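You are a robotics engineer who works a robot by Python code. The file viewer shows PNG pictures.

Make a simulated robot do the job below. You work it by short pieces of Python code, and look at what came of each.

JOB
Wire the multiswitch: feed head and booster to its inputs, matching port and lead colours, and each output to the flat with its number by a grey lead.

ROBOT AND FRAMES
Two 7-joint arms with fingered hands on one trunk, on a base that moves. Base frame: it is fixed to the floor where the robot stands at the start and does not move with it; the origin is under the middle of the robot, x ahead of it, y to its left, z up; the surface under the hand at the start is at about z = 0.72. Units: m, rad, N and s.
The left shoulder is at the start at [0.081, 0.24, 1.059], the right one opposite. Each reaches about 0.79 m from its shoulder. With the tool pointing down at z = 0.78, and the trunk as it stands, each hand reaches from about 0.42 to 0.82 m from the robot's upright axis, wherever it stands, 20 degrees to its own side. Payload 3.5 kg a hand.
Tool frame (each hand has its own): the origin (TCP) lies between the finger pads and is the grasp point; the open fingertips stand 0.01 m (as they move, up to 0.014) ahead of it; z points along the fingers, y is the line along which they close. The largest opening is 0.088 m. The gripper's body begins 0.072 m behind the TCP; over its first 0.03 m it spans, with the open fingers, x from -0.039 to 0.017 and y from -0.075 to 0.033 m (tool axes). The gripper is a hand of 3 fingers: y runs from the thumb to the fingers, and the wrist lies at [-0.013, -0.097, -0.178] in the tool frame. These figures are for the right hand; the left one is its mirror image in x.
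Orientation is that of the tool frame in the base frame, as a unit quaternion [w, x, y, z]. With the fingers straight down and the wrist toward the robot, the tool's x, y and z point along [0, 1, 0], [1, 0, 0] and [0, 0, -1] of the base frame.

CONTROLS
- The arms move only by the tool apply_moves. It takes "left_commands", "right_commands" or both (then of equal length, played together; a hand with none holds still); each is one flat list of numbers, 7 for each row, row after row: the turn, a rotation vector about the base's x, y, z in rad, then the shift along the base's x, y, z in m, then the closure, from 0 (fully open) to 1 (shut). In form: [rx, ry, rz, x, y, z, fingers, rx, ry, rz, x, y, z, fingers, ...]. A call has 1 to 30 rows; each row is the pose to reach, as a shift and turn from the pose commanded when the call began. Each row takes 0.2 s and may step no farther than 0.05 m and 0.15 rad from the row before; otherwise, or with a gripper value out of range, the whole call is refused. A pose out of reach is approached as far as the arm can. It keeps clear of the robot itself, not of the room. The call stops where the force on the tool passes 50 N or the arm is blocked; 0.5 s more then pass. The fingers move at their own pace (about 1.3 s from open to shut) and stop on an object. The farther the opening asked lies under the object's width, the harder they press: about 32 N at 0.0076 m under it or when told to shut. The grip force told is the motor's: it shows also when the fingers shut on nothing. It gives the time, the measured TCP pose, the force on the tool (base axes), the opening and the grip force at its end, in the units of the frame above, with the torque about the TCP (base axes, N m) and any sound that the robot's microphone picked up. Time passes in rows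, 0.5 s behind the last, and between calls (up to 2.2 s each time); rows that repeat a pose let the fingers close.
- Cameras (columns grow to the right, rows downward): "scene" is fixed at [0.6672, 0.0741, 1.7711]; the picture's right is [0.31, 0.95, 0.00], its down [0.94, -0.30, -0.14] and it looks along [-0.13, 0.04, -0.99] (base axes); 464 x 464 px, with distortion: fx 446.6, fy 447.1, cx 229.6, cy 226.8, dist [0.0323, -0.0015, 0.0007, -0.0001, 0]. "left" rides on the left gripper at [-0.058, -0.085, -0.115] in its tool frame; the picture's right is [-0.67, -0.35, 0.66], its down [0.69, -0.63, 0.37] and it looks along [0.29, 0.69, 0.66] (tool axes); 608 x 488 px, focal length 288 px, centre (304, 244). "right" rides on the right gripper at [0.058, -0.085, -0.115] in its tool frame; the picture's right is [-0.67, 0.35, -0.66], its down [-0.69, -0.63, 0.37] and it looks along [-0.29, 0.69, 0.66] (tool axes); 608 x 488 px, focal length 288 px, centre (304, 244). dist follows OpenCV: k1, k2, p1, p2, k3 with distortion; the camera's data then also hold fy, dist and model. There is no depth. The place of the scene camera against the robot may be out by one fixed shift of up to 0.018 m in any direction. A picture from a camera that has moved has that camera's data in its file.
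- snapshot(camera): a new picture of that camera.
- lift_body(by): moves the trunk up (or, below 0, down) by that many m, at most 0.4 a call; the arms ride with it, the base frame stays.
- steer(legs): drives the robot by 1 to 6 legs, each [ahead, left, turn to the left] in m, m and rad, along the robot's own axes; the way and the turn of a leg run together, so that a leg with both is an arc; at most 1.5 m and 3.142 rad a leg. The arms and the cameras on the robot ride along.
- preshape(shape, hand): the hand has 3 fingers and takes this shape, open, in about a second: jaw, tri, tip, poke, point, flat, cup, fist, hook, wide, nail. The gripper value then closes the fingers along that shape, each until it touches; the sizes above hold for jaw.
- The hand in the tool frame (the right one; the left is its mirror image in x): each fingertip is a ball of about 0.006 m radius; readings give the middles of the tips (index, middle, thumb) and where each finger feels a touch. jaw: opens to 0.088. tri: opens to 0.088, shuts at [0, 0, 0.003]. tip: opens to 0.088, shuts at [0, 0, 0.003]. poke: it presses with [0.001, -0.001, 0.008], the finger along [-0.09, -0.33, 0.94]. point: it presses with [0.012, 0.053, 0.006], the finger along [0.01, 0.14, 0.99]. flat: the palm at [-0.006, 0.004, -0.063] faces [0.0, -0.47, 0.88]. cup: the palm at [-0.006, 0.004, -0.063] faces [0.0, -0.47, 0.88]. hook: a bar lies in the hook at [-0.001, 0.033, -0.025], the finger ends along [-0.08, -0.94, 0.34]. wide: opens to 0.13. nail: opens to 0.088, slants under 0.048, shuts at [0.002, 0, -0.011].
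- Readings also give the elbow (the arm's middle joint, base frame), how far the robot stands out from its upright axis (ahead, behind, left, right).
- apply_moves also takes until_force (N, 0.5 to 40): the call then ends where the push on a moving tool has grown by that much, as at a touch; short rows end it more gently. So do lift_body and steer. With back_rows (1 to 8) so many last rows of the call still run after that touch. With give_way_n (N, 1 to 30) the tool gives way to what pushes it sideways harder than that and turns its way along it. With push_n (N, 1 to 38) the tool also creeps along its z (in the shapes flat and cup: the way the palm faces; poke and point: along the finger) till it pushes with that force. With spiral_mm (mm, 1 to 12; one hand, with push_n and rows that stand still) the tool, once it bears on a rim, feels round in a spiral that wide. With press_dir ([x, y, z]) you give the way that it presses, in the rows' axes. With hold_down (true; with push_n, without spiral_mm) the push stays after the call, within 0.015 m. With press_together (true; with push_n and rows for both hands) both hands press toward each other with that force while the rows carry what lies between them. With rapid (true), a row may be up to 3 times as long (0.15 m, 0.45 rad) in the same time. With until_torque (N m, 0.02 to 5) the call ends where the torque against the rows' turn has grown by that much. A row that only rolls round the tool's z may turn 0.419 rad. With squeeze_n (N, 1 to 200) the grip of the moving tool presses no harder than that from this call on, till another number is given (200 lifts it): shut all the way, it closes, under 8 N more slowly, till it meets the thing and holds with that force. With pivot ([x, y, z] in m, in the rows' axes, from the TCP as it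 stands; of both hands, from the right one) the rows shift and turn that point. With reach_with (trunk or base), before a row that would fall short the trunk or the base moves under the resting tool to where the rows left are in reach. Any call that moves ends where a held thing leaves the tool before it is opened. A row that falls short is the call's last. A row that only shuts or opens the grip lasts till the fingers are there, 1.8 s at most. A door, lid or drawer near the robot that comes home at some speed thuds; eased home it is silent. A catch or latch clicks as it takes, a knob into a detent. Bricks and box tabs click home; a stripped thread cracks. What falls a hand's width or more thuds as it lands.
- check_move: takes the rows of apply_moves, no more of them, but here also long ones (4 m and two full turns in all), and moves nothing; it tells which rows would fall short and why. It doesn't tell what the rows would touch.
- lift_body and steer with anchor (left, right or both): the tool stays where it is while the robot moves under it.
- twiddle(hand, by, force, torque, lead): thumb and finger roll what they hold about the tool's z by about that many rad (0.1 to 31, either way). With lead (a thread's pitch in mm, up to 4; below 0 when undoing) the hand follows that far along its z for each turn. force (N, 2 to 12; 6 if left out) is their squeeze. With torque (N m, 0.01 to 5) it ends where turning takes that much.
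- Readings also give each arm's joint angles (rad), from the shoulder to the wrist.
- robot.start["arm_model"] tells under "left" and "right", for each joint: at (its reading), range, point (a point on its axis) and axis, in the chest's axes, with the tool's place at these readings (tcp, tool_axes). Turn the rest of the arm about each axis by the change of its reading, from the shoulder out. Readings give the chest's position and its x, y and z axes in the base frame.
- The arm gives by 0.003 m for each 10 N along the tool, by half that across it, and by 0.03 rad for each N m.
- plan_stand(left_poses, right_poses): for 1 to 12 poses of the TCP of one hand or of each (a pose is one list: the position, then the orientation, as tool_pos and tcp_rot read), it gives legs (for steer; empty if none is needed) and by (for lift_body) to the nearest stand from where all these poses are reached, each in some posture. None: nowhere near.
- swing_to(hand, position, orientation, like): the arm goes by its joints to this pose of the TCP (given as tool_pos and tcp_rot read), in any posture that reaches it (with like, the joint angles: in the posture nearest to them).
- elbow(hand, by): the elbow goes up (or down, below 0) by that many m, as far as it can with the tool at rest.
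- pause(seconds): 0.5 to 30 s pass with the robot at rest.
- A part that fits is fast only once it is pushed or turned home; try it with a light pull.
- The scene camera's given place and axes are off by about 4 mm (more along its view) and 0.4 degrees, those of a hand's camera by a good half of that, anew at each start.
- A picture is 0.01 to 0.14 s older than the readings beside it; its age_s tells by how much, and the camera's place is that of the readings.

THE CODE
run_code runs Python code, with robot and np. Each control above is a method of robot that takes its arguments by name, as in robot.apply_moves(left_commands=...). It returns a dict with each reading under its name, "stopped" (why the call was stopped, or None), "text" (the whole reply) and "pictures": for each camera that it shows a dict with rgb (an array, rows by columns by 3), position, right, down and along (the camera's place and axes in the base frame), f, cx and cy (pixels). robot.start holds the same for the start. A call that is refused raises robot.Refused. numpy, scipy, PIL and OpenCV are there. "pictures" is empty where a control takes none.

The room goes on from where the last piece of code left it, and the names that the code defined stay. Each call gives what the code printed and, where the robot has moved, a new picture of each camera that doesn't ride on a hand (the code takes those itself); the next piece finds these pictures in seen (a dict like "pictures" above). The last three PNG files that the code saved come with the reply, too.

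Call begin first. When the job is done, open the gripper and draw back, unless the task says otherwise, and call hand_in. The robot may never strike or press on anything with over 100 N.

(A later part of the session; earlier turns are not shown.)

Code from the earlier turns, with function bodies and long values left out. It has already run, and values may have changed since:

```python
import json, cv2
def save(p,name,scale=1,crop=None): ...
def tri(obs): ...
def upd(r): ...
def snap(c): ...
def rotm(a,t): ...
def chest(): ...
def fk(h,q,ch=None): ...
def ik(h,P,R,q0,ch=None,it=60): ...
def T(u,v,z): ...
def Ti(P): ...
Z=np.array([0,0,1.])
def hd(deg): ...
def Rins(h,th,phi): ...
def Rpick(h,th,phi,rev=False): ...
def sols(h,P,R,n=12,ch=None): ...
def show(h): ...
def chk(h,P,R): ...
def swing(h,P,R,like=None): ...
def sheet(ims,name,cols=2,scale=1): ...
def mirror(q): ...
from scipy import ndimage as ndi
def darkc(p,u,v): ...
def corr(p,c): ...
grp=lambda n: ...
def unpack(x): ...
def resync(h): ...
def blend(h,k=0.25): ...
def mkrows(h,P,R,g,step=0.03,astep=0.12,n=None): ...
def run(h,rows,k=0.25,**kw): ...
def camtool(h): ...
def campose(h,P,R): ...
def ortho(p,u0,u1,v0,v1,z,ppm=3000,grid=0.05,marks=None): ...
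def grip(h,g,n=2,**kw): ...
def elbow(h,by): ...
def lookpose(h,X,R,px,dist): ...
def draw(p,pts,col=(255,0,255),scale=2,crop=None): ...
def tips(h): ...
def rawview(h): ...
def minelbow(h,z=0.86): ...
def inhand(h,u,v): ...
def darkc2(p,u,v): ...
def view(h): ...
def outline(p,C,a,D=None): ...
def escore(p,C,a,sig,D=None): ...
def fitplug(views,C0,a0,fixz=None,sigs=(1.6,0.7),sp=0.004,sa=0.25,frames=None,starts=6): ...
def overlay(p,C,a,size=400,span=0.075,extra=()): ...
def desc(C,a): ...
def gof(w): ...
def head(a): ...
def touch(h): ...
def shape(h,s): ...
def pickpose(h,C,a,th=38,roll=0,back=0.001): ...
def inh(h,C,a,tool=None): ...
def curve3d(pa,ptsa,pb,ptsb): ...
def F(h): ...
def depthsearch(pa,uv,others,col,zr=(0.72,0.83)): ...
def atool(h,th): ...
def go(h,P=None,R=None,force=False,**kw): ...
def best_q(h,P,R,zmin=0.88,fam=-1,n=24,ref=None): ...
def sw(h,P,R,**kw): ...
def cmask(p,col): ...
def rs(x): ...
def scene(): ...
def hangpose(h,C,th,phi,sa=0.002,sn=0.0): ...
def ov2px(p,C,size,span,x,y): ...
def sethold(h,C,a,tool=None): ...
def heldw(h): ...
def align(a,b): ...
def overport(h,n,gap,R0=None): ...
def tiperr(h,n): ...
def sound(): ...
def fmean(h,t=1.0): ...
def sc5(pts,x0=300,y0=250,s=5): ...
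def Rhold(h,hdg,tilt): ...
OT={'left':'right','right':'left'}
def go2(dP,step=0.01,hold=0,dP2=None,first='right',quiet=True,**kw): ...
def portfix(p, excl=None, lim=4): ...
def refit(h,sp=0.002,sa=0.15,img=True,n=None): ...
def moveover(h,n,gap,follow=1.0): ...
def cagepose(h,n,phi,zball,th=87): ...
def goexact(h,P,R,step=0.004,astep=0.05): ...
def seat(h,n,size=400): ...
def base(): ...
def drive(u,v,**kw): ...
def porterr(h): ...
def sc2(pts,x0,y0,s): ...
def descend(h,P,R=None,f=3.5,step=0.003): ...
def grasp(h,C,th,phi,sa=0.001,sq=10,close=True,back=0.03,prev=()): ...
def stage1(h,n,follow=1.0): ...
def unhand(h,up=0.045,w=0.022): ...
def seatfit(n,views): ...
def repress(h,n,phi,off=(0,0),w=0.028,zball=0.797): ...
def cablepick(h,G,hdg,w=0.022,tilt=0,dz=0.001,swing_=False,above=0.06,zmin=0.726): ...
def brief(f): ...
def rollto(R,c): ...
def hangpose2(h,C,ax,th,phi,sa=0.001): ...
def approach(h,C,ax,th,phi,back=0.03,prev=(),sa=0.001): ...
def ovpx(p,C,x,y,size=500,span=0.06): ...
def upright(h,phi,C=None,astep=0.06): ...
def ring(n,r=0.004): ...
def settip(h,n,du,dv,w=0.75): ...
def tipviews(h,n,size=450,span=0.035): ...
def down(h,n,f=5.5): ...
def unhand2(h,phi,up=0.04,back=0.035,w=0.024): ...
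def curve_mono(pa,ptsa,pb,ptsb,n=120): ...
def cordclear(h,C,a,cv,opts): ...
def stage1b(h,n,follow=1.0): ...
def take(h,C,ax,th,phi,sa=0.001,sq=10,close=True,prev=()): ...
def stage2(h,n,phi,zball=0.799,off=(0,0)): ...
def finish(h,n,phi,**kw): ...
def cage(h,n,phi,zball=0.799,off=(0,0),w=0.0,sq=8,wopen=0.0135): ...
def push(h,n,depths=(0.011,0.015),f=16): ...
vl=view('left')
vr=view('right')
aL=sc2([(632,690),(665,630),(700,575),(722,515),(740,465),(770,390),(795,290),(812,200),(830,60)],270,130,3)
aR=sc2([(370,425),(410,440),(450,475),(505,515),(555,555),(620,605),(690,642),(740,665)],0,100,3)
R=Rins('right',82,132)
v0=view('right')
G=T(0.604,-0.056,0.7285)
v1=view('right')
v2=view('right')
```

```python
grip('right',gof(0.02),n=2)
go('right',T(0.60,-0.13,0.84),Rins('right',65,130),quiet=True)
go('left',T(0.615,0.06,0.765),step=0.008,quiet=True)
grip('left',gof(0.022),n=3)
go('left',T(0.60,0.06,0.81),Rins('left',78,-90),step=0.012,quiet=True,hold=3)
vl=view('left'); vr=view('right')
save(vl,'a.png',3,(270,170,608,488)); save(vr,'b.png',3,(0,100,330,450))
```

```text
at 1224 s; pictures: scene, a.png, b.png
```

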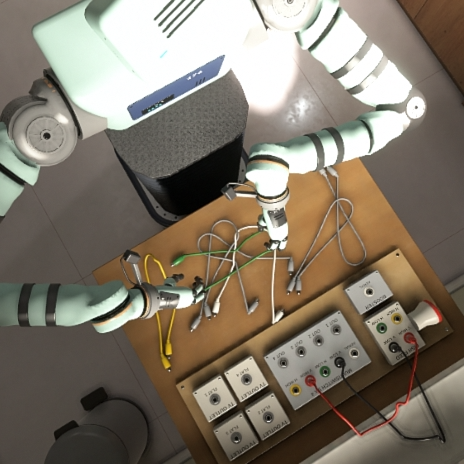

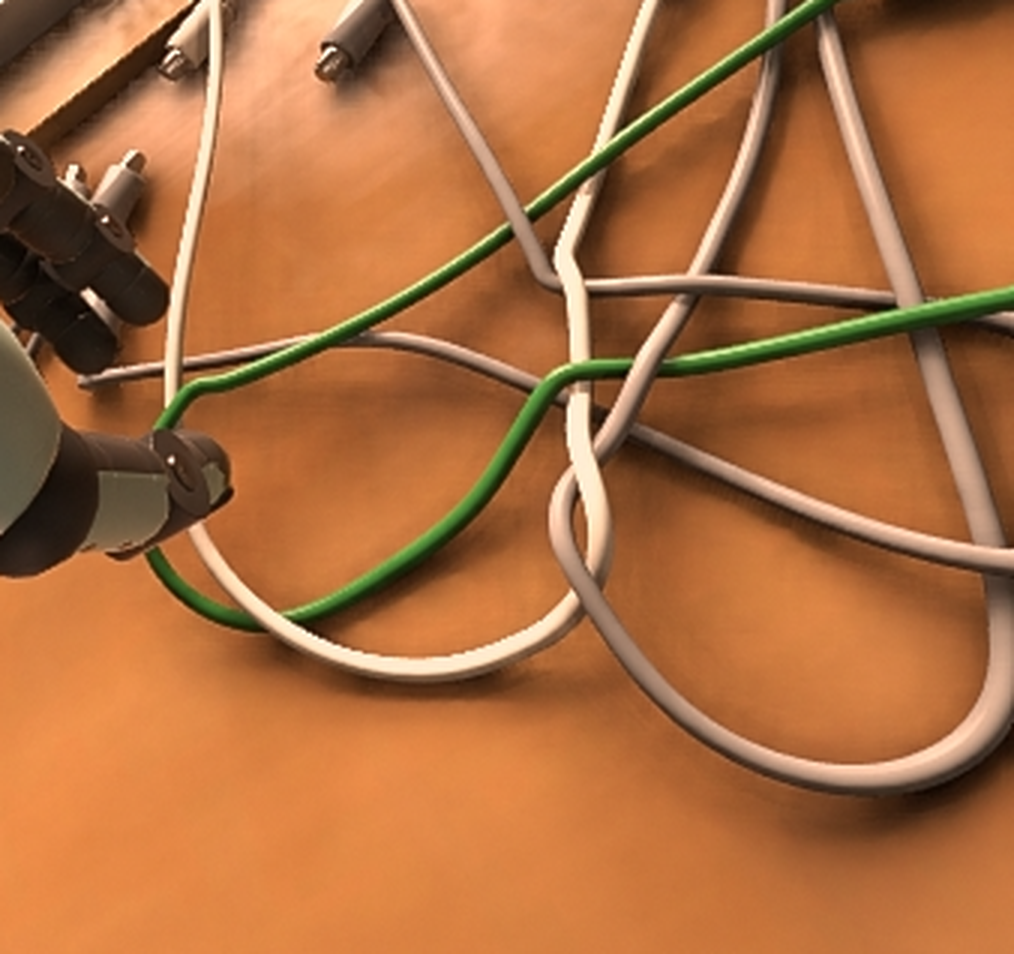

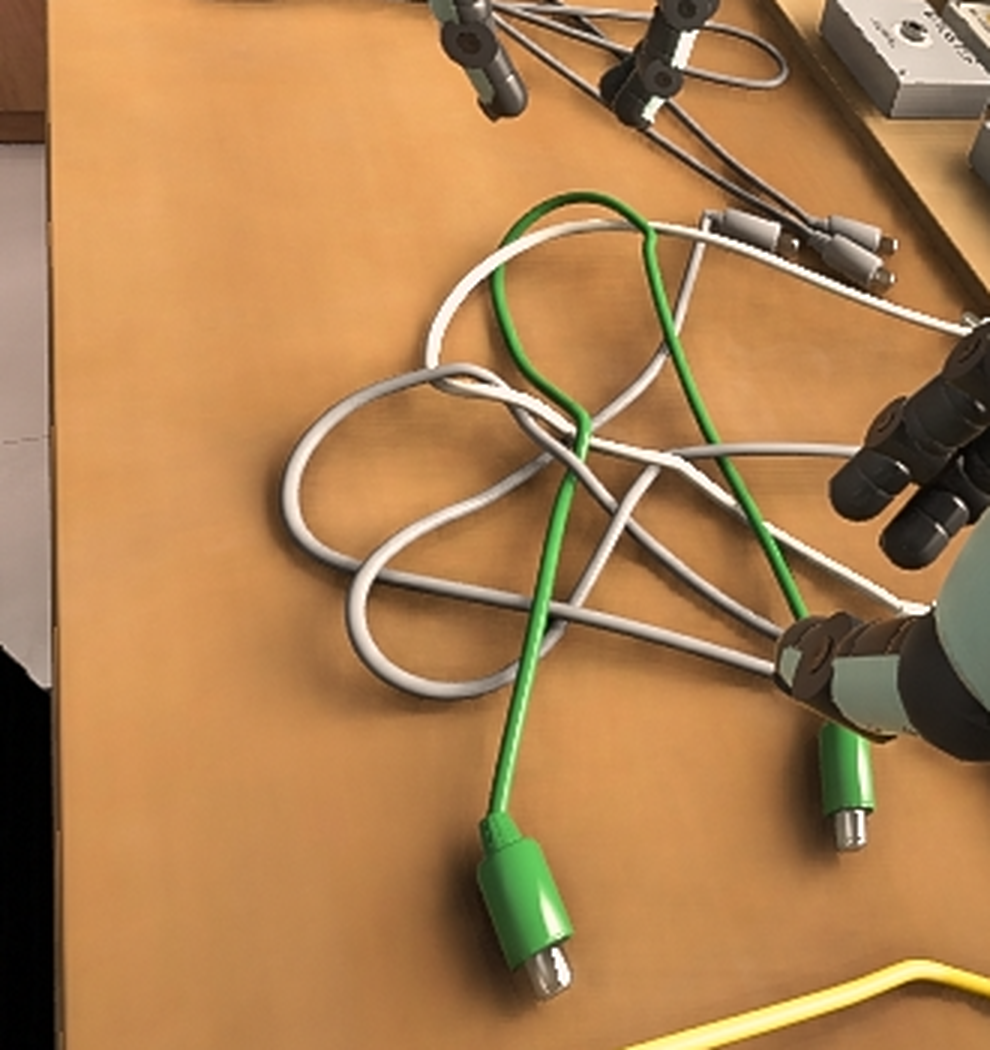

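```python
for uv in sc2([(340,598),(400,563),(440,535),(480,492),(515,440)],270,170,3):
    X,c=depthsearch(vl,uv,[vr],'g',zr=(0.72,0.77)); print(Ti(X),c)
gn=curve_mono(vl,sc2([(340,598),(400,563),(440,535),(480,492),(515,440),(560,378)],270,170,3),vr,sc2([(498,280),(503,320),(520,365),(550,392),(583,418),(582,445)],0,100,3))
```

```text
[0.58   0.0647 0.721 ] -1.0
[0.5783 0.048  0.7245] -1.0663222922734965
[0.5797 0.0372 0.721 ] -1.0370230021452866
[0.5737 0.0243 0.7495] -1.052108626989581
[0.5848 0.0112 0.731 ] -0.8950826352906986
0 [0.5796 0.0645 0.7219] s 0.000 e 0.0
1 [0.578  0.0479 0.7254] s 0.017 e 0.0
2 [0.5778 0.0368 0.7274] s 0.028 e 0.0
3 [0.5813 0.0241 0.7257] s 0.042 e 0.0
4 [0.5855 0.0111 0.7291] s 0.056 e 0.0
5 [ 0.5882 -0.0041  0.7373] s 0.073 e 0.0
at 1224 s; pictures: none, as the robot has not moved
```

```python
go('left',T(0.665,0.06,0.81),Rins('left',78,-100),step=0.015,quiet=True,hold=2); vl2=view('left')
for uv in sc2([(340,598),(400,563),(440,535),(480,492),(515,440),(560,378)],270,170,3):
    X,c=depthsearch(vl,uv,[vl2,vr],'g',zr=(0.72,0.77)); print(Ti(X),c)
save(vl2,'a.png',2,(270,170,608,488))
```

```text
[0.5789 0.064  0.7245] -3.2627351065821433
[0.5784 0.0481 0.724 ] -3.735776663538184
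[0.5787 0.037  0.7245] -3.6110655927340405
[0.5808 0.0241 0.7275] -2.941399391525296
[0.5848 0.0112 0.731 ] -3.190924735081949
[ 0.5891 -0.0044  0.735 ] -3.516297545964269
at 1225 s; pictures: scene, a.png
```

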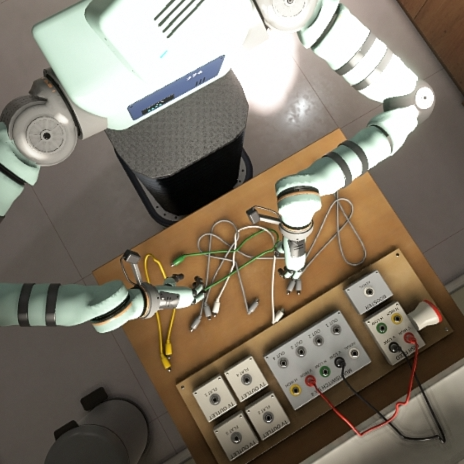

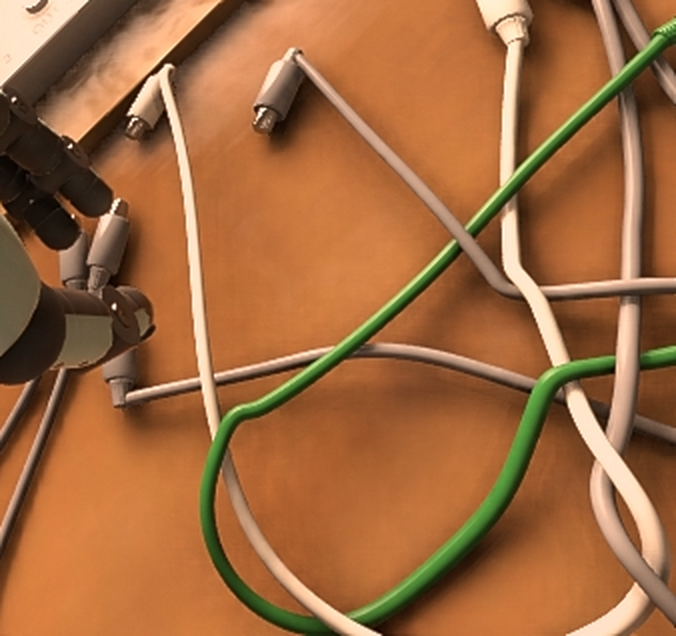

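```python
for uv in sc2([(250,410),(290,390),(320,370)],270,170,2):
    X,c=depthsearch(vl2,uv,[vl,vr],'g',zr=(0.72,0.78)); print(Ti(X),c)
G,c=depthsearch(vl2,sc2([(280,395)],270,170,2)[0],[vl,vr],'g',zr=(0.72,0.78)); print(Ti(G))
RL=Rins('left',85,-75)
go('left',G+0.045*Z,RL,g=gof(0.018),quiet=True)
go('left',G+0.015*Z,RL,step=0.008,quiet=True)
descend('left',G,RL); v1=view('left')
grip('left',1.0,n=4,squeeze_n=20); show('left')
go('left',G+T(0,-0.005,0.06),Rins('left',78,-85),step=0.008,until_force=4)
vl=view('left'); vr=view('right'); sheet([vl,vr],'h.png')
```

```text
[0.6299 0.061  0.7475] -1.913066560511524
[0.6267 0.0481 0.7465] -1.7371931530352174
[0.6256 0.0376 0.7445] -1.4867574173388967
[0.628  0.0514 0.745 ]
left T [0.6276 0.0514 0.7458] F [ 0.7  0.7 -0.2] w 0.0 gf 20.4 q [ 1.24  0.56 -1.3   2.04  1.21 -2.2   2.69] el [0.53 0.34 0.92] stop None
left T [0.6275 0.0464 0.8044] F [ 0.6 -0.1 -0.7] w 0.0 gf 20.0 q [ 1.28  0.69 -1.18  2.2   1.2  -2.01  2.46] el [0.54 0.37 0.96] stop None
at 1235 s; pictures: scene, h.png
```

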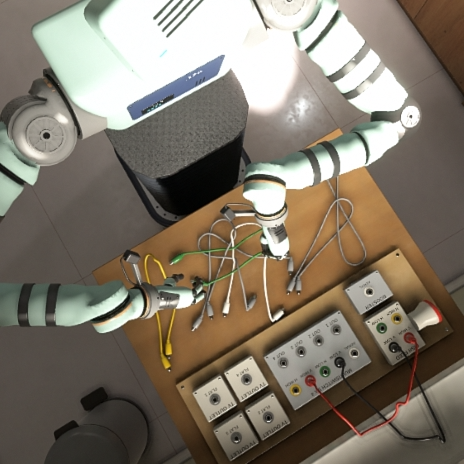

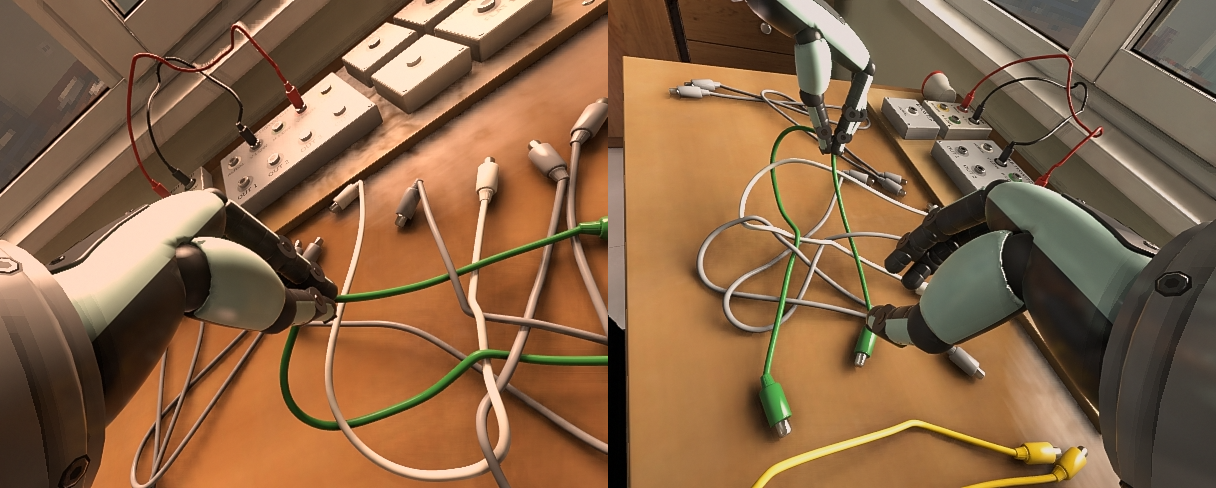

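```python
s=scene()
wl=[(331,350),(329,390),(340,422),(362,450),(392,467),(430,473),(470,470),(495,452)]
wr=[(x-608,y) for x,y in [(835,166),(805,161),(780,163),(760,175),(746,192),(742,210),(745,222),(760,226)]]
wv=curve_mono(vl,wl,vr,wr,160)
save(draw(s,list(wv),scale=5,crop=(180,200,300,300)),'s.png')
```

```text
0 [0.6137 0.0589 0.7756] s 0.000 e 0.1
1 [0.5981 0.0715 0.7666] s 0.022 e 0.6
2 [0.5825 0.0739 0.7601] s 0.039 e 0.8
3 [0.5681 0.0695 0.7539] s 0.055 e 0.5
4 [0.5572 0.0594 0.7485] s 0.071 e 0.2
5 [0.5496 0.0429 0.7488] s 0.089 e 0.0
6 [0.5454 0.0255 0.7499] s 0.107 e 0.1
7 [0.5478 0.0118 0.7501] s 0.121 e 0.5
at 1235 s; pictures: s.png
```

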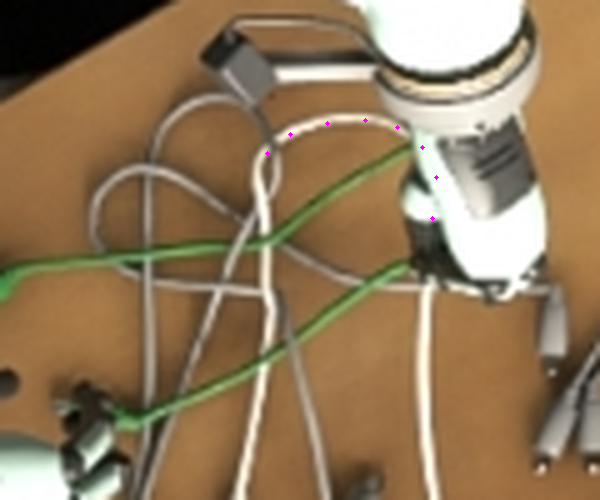

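```python
G=T(0.548,0.038,0.749)
for th,phi in ((40,90),(50,90),(50,105),(60,105),(45,110)):
    R=Rins('right',th,phi); b=best_q('right',G,R,n=8,zmin=0.86); print(th,phi,*([round(b[1],2),np.round(b[2],2),np.round(b[3],2)] if b else [None]), chk('right',G,R)[:150])
```

```text
40 90 0.21 [ 0.76  0.84 -1.24  2.3   0.16 -1.05  2.43] [ 0.42 -0.39  0.87] every row is in reach
50 90 0.19 [ 0.47  0.57 -0.88  2.32  0.46 -1.35  1.9 ] [ 0.35 -0.34  0.8 ] every row is in reach
50 105 0.24 [ 0.9   0.88 -1.23  2.27  0.51 -0.96  2.01] [ 0.45 -0.39  0.9 ] every row is in reach
60 105 0.21 [ 0.99  0.82 -1.27  2.3   0.64 -1.25  2.05] [ 0.47 -0.37  0.9 ] every row is in reach
45 110 0.31 [ 0.7   0.83 -1.    2.21  0.74 -0.82  1.58] [ 0.41 -0.39  0.86] every row is in reach
at 1235 s; pictures: scene
```

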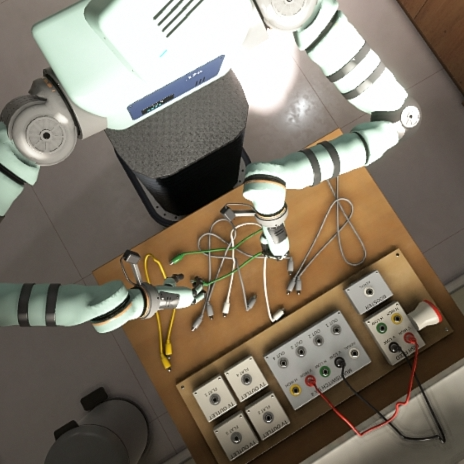

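```python
R=Rins('right',48,98)
go('right',T(0.555,-0.05,0.82),R,g=gof(0.024),quiet=True)
go('right',G-0.025*R[:,2],R,step=0.012,hold=1); v0=view('right')
X,c=depthsearch(vl,(425,473),[v0,vr],'w',zr=(0.735,0.765)); print(Ti(X),c)
sheet([draw(v0,[G,X],scale=2,crop=(130,150,430,450))],'h.png',1)
```

```text
right T [0.55   0.022  0.7677] F [0.8 0.  0. ] w 0.0243 gf 0.1 q [ 0.68  0.84 -1.    2.37  0.56 -1.13  1.97] el [ 0.4  -0.4   0.86] stop None
[0.5504 0.0468 0.741 ] -1.6733666930004096
at 1240 s; pictures: scene, h.png
```

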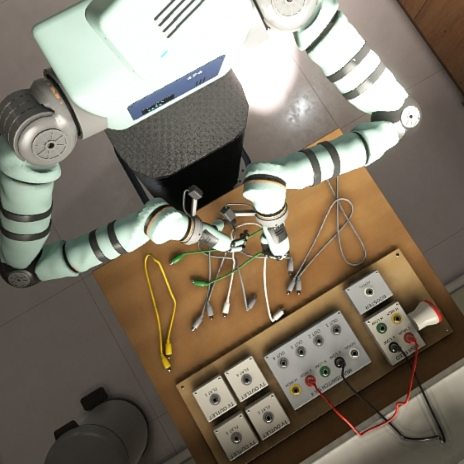

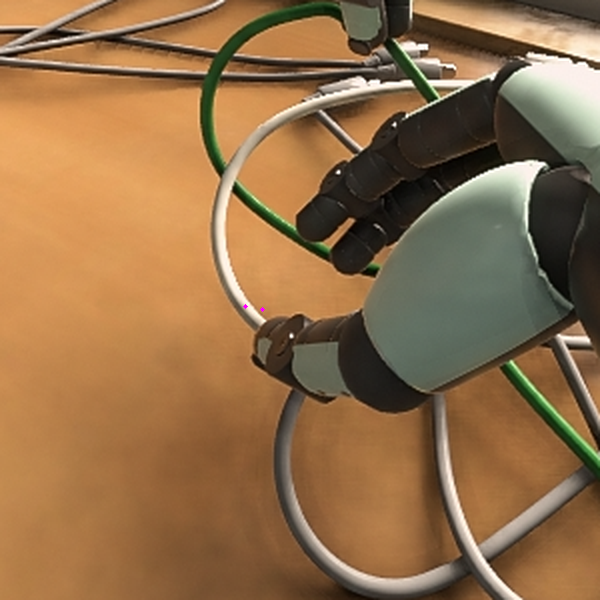

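```python
G=T(0.5495,0.044,0.741)
descend('right',G,R)
grip('right',1.0,n=4,squeeze_n=20); show('right')
go('right',G+T(-0.005,0,0.008),step=0.004,quiet=True)
go('left',T(0.68,0.05,0.85),Rins('left',72,-95),step=0.008,until_force=4)
vl=view('left'); vr=view('right'); sheet([vl,vr],'h.png'); save(scene(),'s.png',4,(150,190,330,350))
```

```text
right T [0.5507 0.0439 0.7401] F [-0.1 -0.2  0.4] w 0.0 gf 19.9 q [ 0.65  0.74 -1.03  2.27  0.48 -1.1   1.95] el [ 0.4  -0.37  0.84] stop None
left T [0.6801 0.0505 0.8507] F [-0.2  0.2 -1.5] w 0.0 gf 20.1 q [ 1.3   0.82 -1.02  2.1   1.2  -1.6   2.  ] el [0.53 0.41 0.98] stop None
at 1253 s; pictures: scene, h.png, s.png
```

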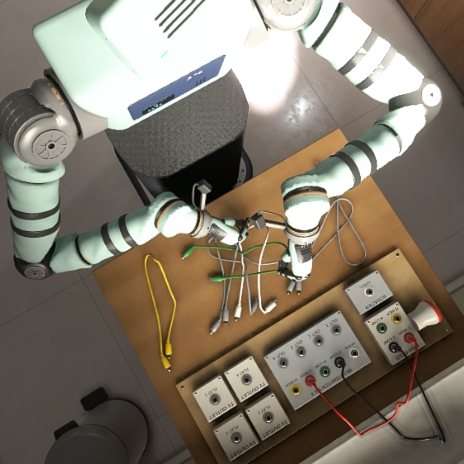

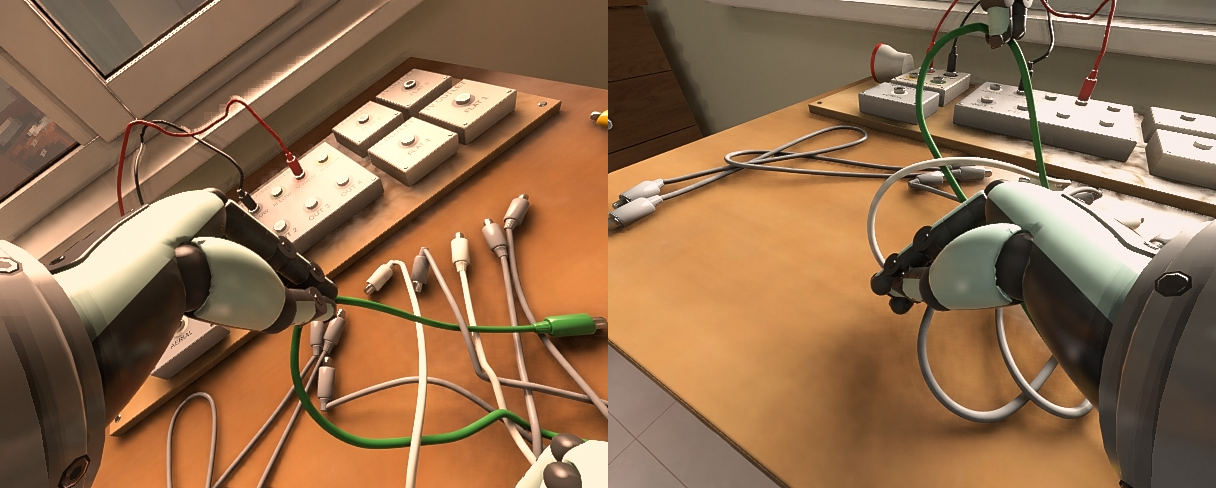

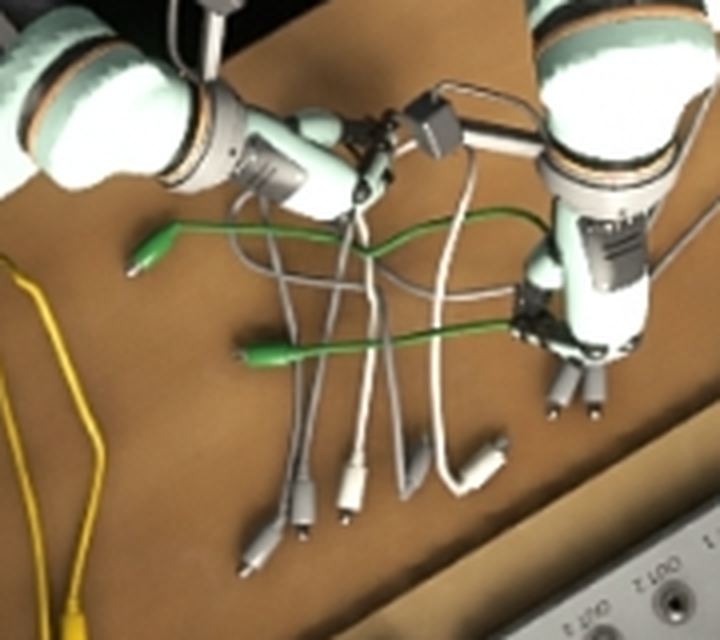

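```python
go('left',T(0.72,0.09,0.91),Rins('left',72,-100),step=0.008,until_force=4)
vl=view('left'); vr=view('right'); sheet([vl,vr],'h.png'); save(scene(),'s.png',4,(150,190,330,350))
```

```text
left T [0.7221 0.09   0.9099] F [-0.7  0.1 -0.2] w 0.0 gf 20.0 q [ 1.38  0.95 -0.9   1.99  1.45 -1.48  1.66] el [0.53 0.43 1.02] stop None
at 1261 s; pictures: scene, h.png, s.png
```

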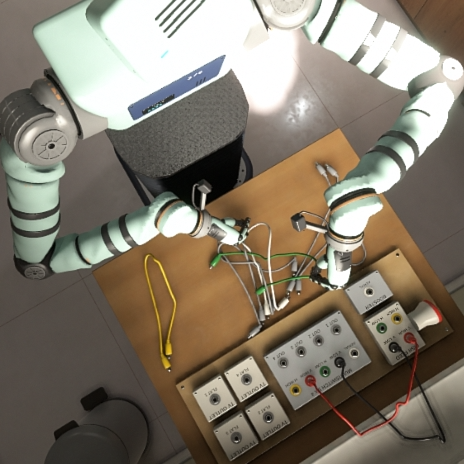

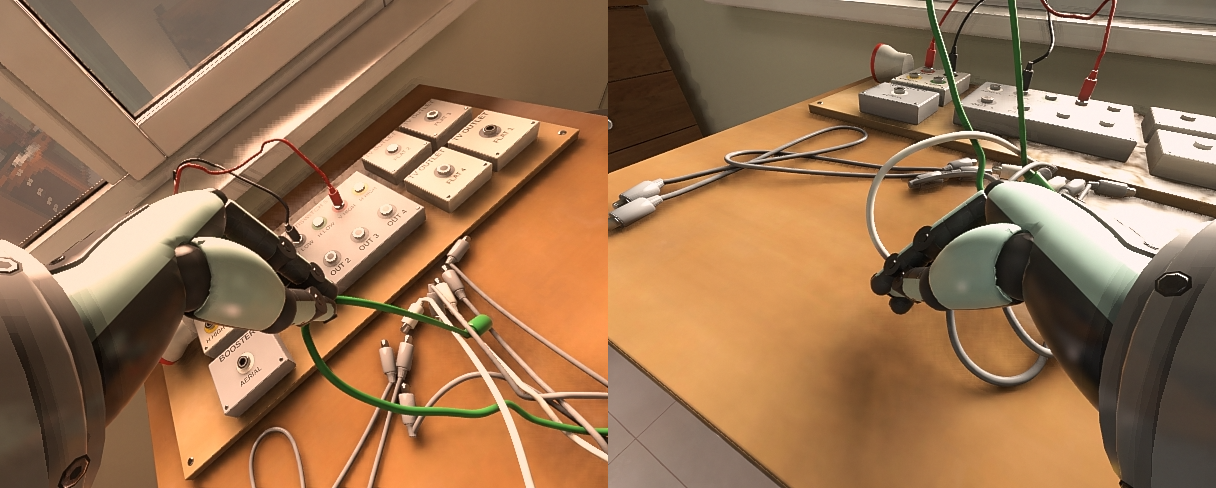

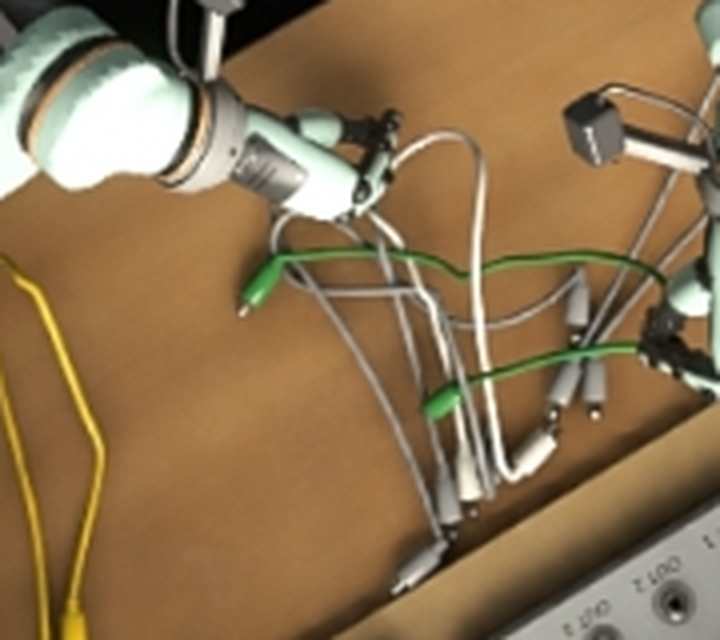

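```python
go('left',T(0.73,0.13,0.975),Rins('left',68,-100),step=0.008,until_force=4)
vl=view('left'); vr=view('right'); sheet([vl,vr],'h.png'); save(scene(),'s.png',4,(170,190,350,350))
```

```text
left T [0.73   0.1301 0.9743] F [-0.2  1.1  0.1] w 0.0 gf 20.7 q [ 1.42  1.09 -0.78  1.95  1.67 -1.45  1.53] el [0.51 0.46 1.05] stop None
at 1270 s; pictures: scene, h.png, s.png
```

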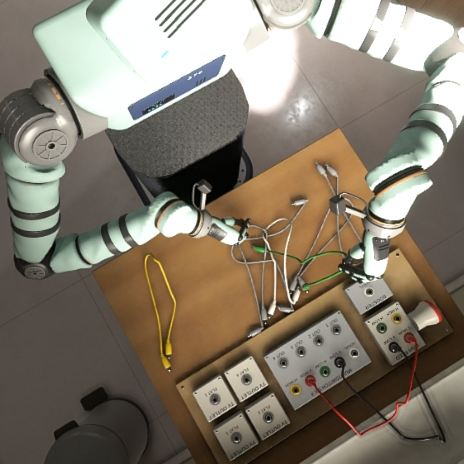

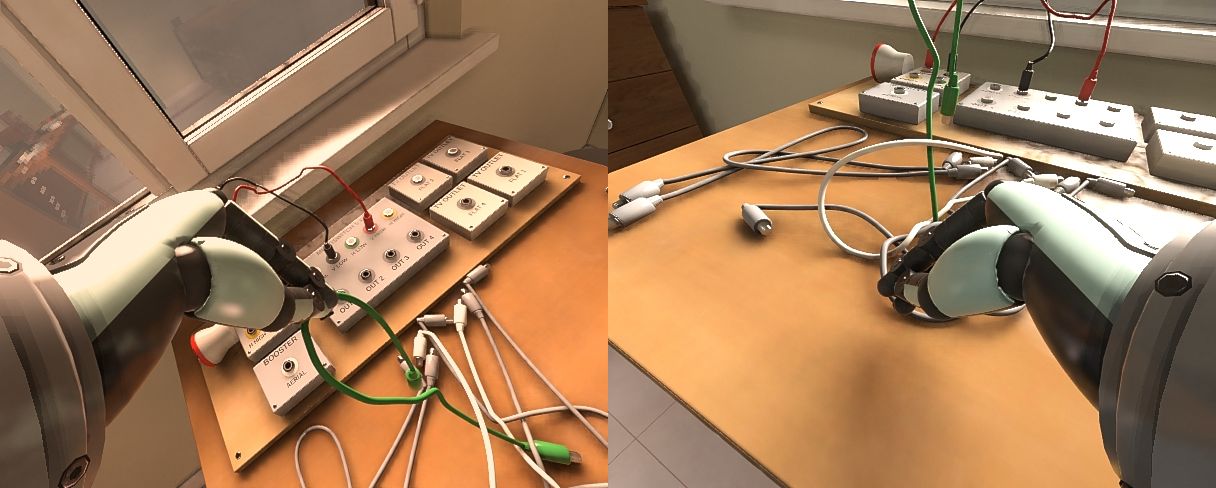

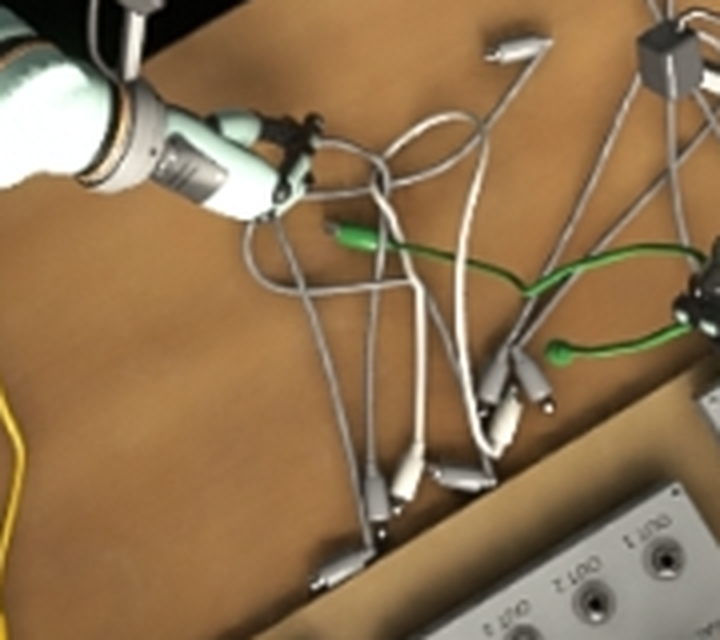

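```python
grip('right',gof(0.024),n=3)
go('right',T(0.56,-0.03,0.81),Rins('right',50,100),step=0.015,quiet=True)
go('left',T(0.68,0.12,1.04),Rins('left',62,-100),step=0.008,until_force=4)
vl=view('left'); vr=view('right'); sheet([vl,vr],'h.png'); save(scene(),'s.png',4,(170,190,350,350))
```

```text
left T [0.6793 0.1206 1.0391] F [ 0.6 -0.8 -0.3] w 0.0 gf 20.1 q [ 1.51  1.2  -0.72  2.09  1.83 -1.46  1.69] el [0.49 0.48 1.09] stop None
at 1283 s; pictures: scene, h.png, s.png
```

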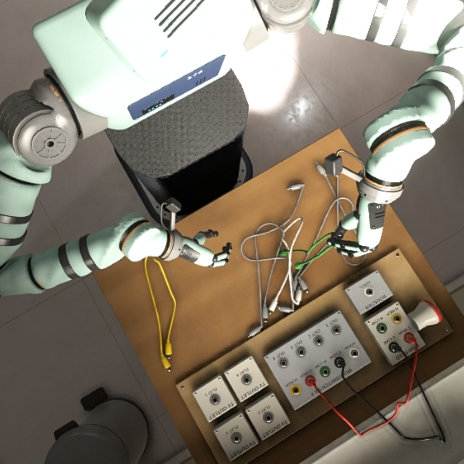

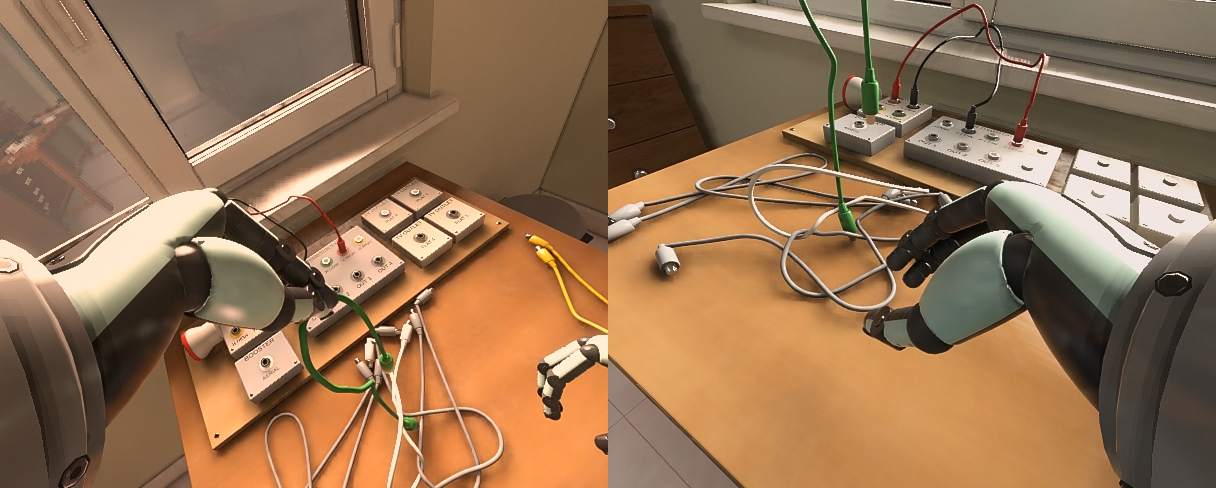

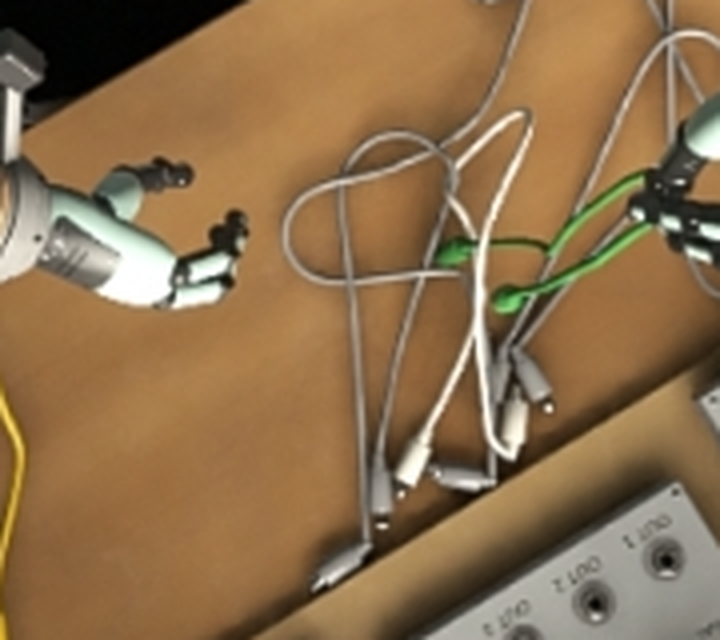

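```python
go('left',T(0.68,0.15,1.11),Rins('left',55,-100),step=0.008,until_force=4,hold=2)
vl=view('left'); vr=view('right'); sheet([vl,vr],'h.png')
```

```text
left T [0.6795 0.1498 1.1109] F [-0.1  0.8  0.4] w 0.0 gf 20.5 q [ 1.55  1.3  -0.61  1.98  2.08 -1.45  1.58] el [0.47 0.5  1.11] stop None
at 1289 s; pictures: scene, h.png
```

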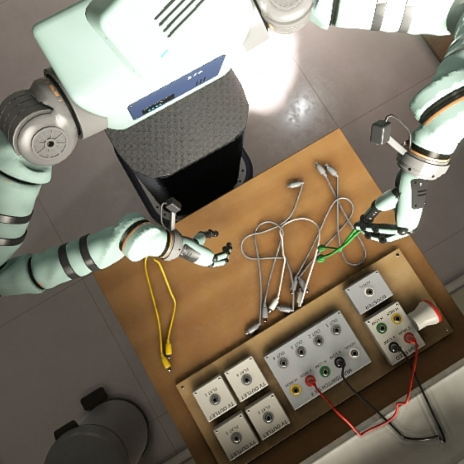

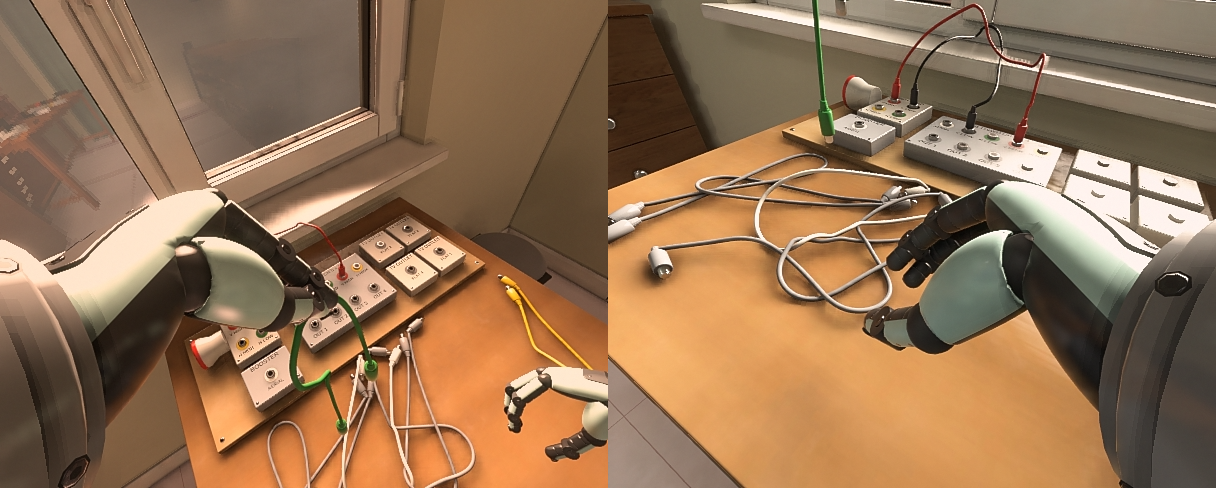

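```python
go('right',T(0.66,-0.14,0.93),Rins('right',70,100),quiet=True)
go('left',T(0.72,0.12,1.10),Rins('left',58,-90),step=0.012,quiet=True)
drive(0.21,0.055)
upd(robot.lift_body(by=-0.08,anchor='both')); resync('left'); resync('right'); show('left')
go('left',T(0.78,0.11,1.09),Rins('left',55,-85),step=0.01,quiet=True)
go('right',T(0.77,-0.04,0.93),Rins('right',70,100),g=gof(0.032),hold=4)
upd(robot.pause(seconds=1.5))
vl=portfix(view('left')); vr=portfix(view('right')); sheet([vl,vr],'h.png')
```

```text
base [0.2143 0.0588 0.221 ] None
left T [0.7615 0.1469 1.102 ] F [ 0.4 -0.5 -0.1] w 0.0 gf 20.1 q [ 2.08  1.21 -0.74  1.83  2.15 -1.78  1.94] el [0.58 0.47 1.08] stop None
right T [ 0.7714 -0.0389  0.928 ] F [-1.1  0.7 -1.2] w 0.0304 gf 0.1 q [ 1.74  1.23 -0.83  2.06  1.83 -1.53  1.67] el [ 0.58 -0.38  1.01] stop None
at 1309 s; pictures: scene, h.png
```

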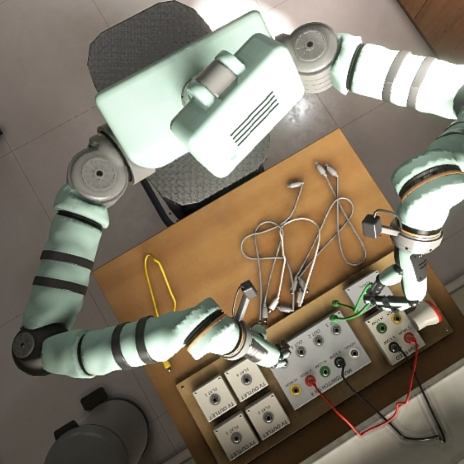

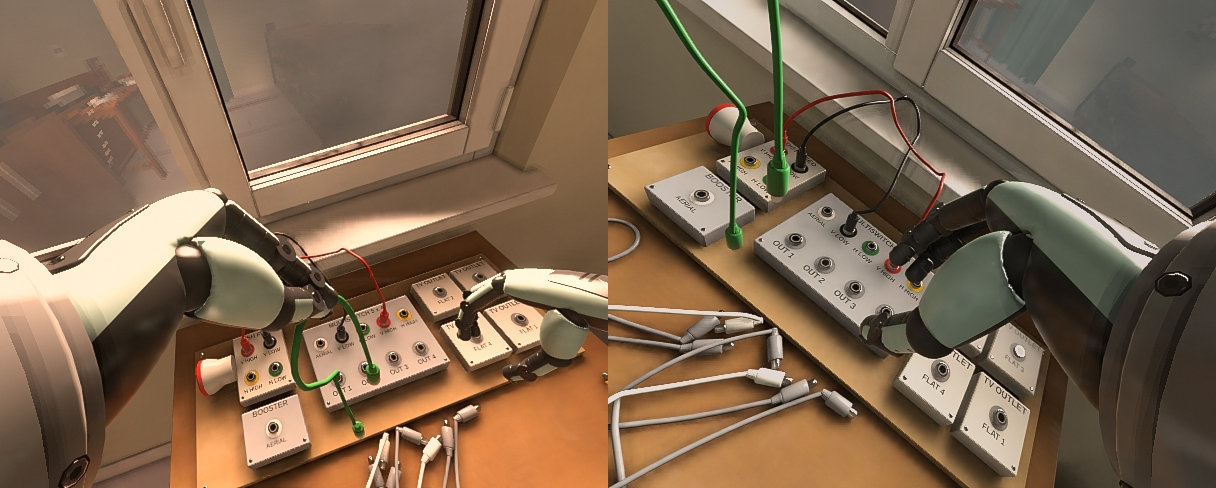

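```python
C,res=tri([(vl,372,373),(vr,170,180)]); print(Ti(C),res)
C2,res=tri([(vl,358,429),(vr,127,238)]); print('other',Ti(C2),res)
C,a,sc=fitplug([vl,vr],C,-Z,starts=6,sp=0.003,sa=0.15); print(desc(C,a),sc)
sheet([overlay(v,C,a,400,0.07) for v in (vl,vr)],'r.png',2)
cv=curve_mono(vr,[(171,140),(171,100),(169,50),(165,5)],vl,[(370,364),(365,345),(358,325),(348,307),(337,297)])
cordclear('right',C,a,cv,[(72,100),(66,100),(66,110)])
cw=curve_mono(vr,[(126,200),(126,150),(133,112),(105,75),(75,35)],vl,[(355,418),(345,400),(335,378),(320,382),(305,388),(296,375),(296,345)])
```

```text
[0.7964 0.0693 0.9071] [[0.0, -0.3], [-0.5, 0.2]]
other [0.7757 0.0958 0.8283] [[-0.4, -5.1], [-6.4, 2.5]]
C [0.7965 0.0693 0.9075] head -127.4 pitch -82.6 6.58670400106908
0 [0.798  0.072  0.9368] s 0.000 e 0.4
1 [0.7988 0.0745 0.9607] s 0.024 e 0.4
2 [0.7992 0.0776 0.9845] s 0.048 e 0.2
3 [0.7983 0.0801 1.0017] s 0.066 e 0.1
72 100 [[9, 0, -24], [16, -1, -46], [24, -3, -69], [31, -5, -85]] every row is in reach
66 100 [[11, 0, -23], [21, -1, -44], [32, -3, -66], [40, -5, -81]] every row is in reach
66 110 [[11, 0, -23], [22, -1, -44], [32, -3, -66], [41, -4, -81]] every row is in reach
0 [0.7873 0.1012 0.8651] s 0.000 e 0.0
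1 [0.7937 0.1056 0.9063] s 0.042 e 0.2
2 [0.7976 0.1068 0.932 ] s 0.068 e 9.8
3 [0.7868 0.1089 0.9558] s 0.094 e 1.8
4 [0.7821 0.1199 0.9698] s 0.113 e 0.0
at 1313 s; pictures: scene, r.png
```

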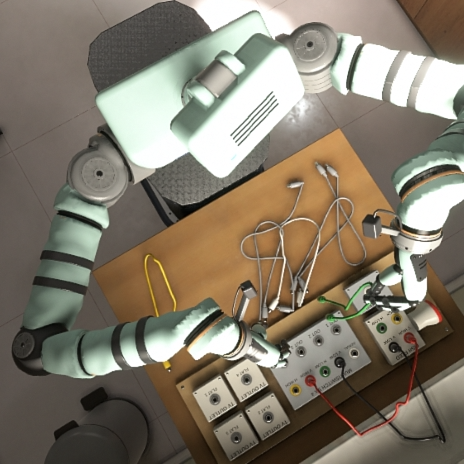

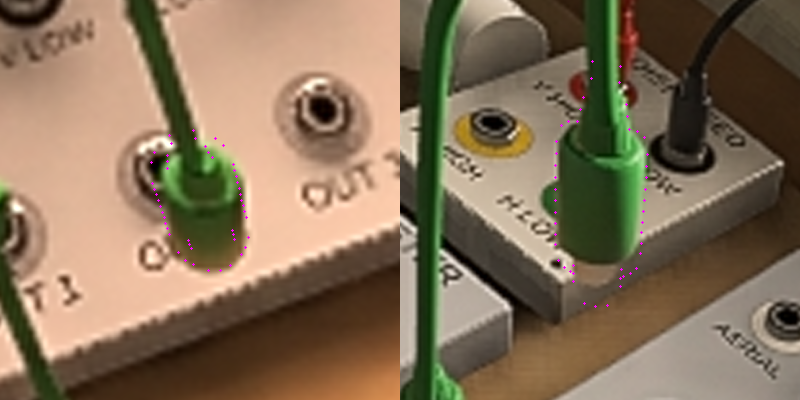

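```python
_escore0=escore if '_escore0' not in globals() else _escore0
COL=[None]
def softmask(p,col):
    rgb=p['rgb'].astype(np.float32)+4; r,g,b=rgb[...,0],rgb[...,1],rgb[...,2]
    if col=='g': m=(g/np.maximum(r,b)-0.95)/0.3
    elif col=='r': m=(r/g-1.7)/0.8
    elif col=='y': m=np.minimum((g/b-1.9)/1.0,(g/r-0.62)/0.08)
    return np.clip(m,0,1).astype(np.float32)
IDX=np.r_[0:20,26:46]
def escore(p,C,a,sig,D=None):
    s=_escore0(p,C,a,sig,D)
    if COL[0] is None: return s
    key=('m',COL[0],sig)
    if key not in p: p[key]=cv2.GaussianBlur(softmask(p,COL[0]),(0,0),sig*0.7)
    px,d=outline(p,C,a,D); px=px[IDX]; d=d[IDX]; e=max(1.0,sig)
    q=np.stack([px-d*e,px+d*e]); v=ndi.map_coordinates(p[key],[q[...,1],q[...,0]],order=1,mode='nearest')
    w=np.ones(len(IDX)); w[30:36]=2.0
    return s+5*np.sum(w*(v[0]-v[1]))/w.sum()
COL[0]='g'
C,a,sc=fitplug([vl,vr],C,-Z,starts=6,sp=0.003,sa=0.15); print(desc(C,a),sc)
ims=[overlay(v,C,a,400,0.07) for v in (vl,vr)]
sheet(ims,'a.png',2)
C,a,va=approach('right',C,-Z,70,100)
```

```text
C [0.7968 0.0694 0.9102] head 14.7 pitch -87.5 8.025308949397933
C [0.8036 0.0742 0.904 ] head -53.5 pitch -88.3 7.2
at 1319 s; pictures: scene, a.png, r.png
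```

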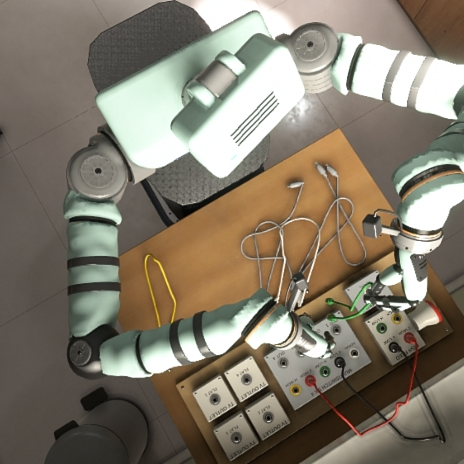

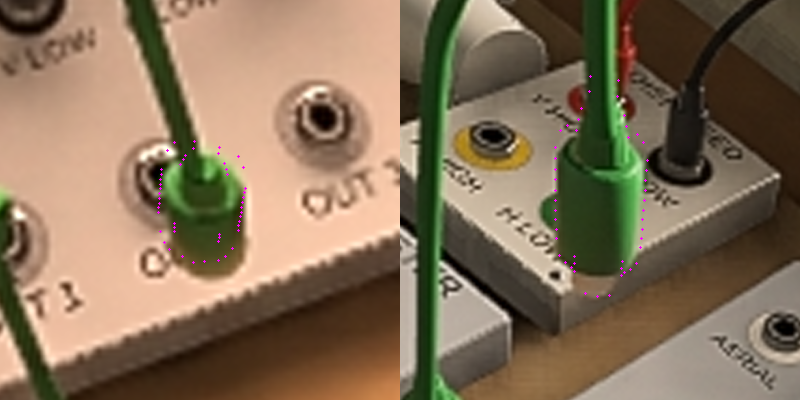

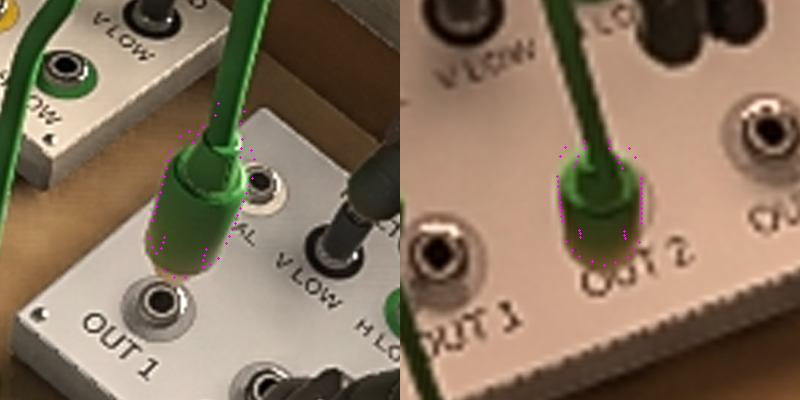

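```python
def refree(h,C,a=-Z,t=1.5):
    upd(robot.pause(seconds=t)); va=portfix(view(h)); vb=portfix(view(OT[h]))
    C,a,sc=fitplug([va,vb],C,a,starts=5,sp=0.004,sa=0.12); print(desc(C,a),round(sc,1)); return C,a,[overlay(v,C,a,300,0.07) for v in (va,vb)]
ims=[]
for t in (3,1.3,1.1):
    C,a,i=refree('right',C,-Z,t); ims+=i
sheet(ims,'r.png',4)
```

```text
C [0.8037 0.075  0.9037] head -53.5 pitch -89.3 8.0
C [0.8042 0.0757 0.9028] head -9.9 pitch -89.4 8.0
C [0.8043 0.0758 0.9027] head -6.1 pitch -89.4 8.1
at 1328 s; pictures: scene, r.png
```

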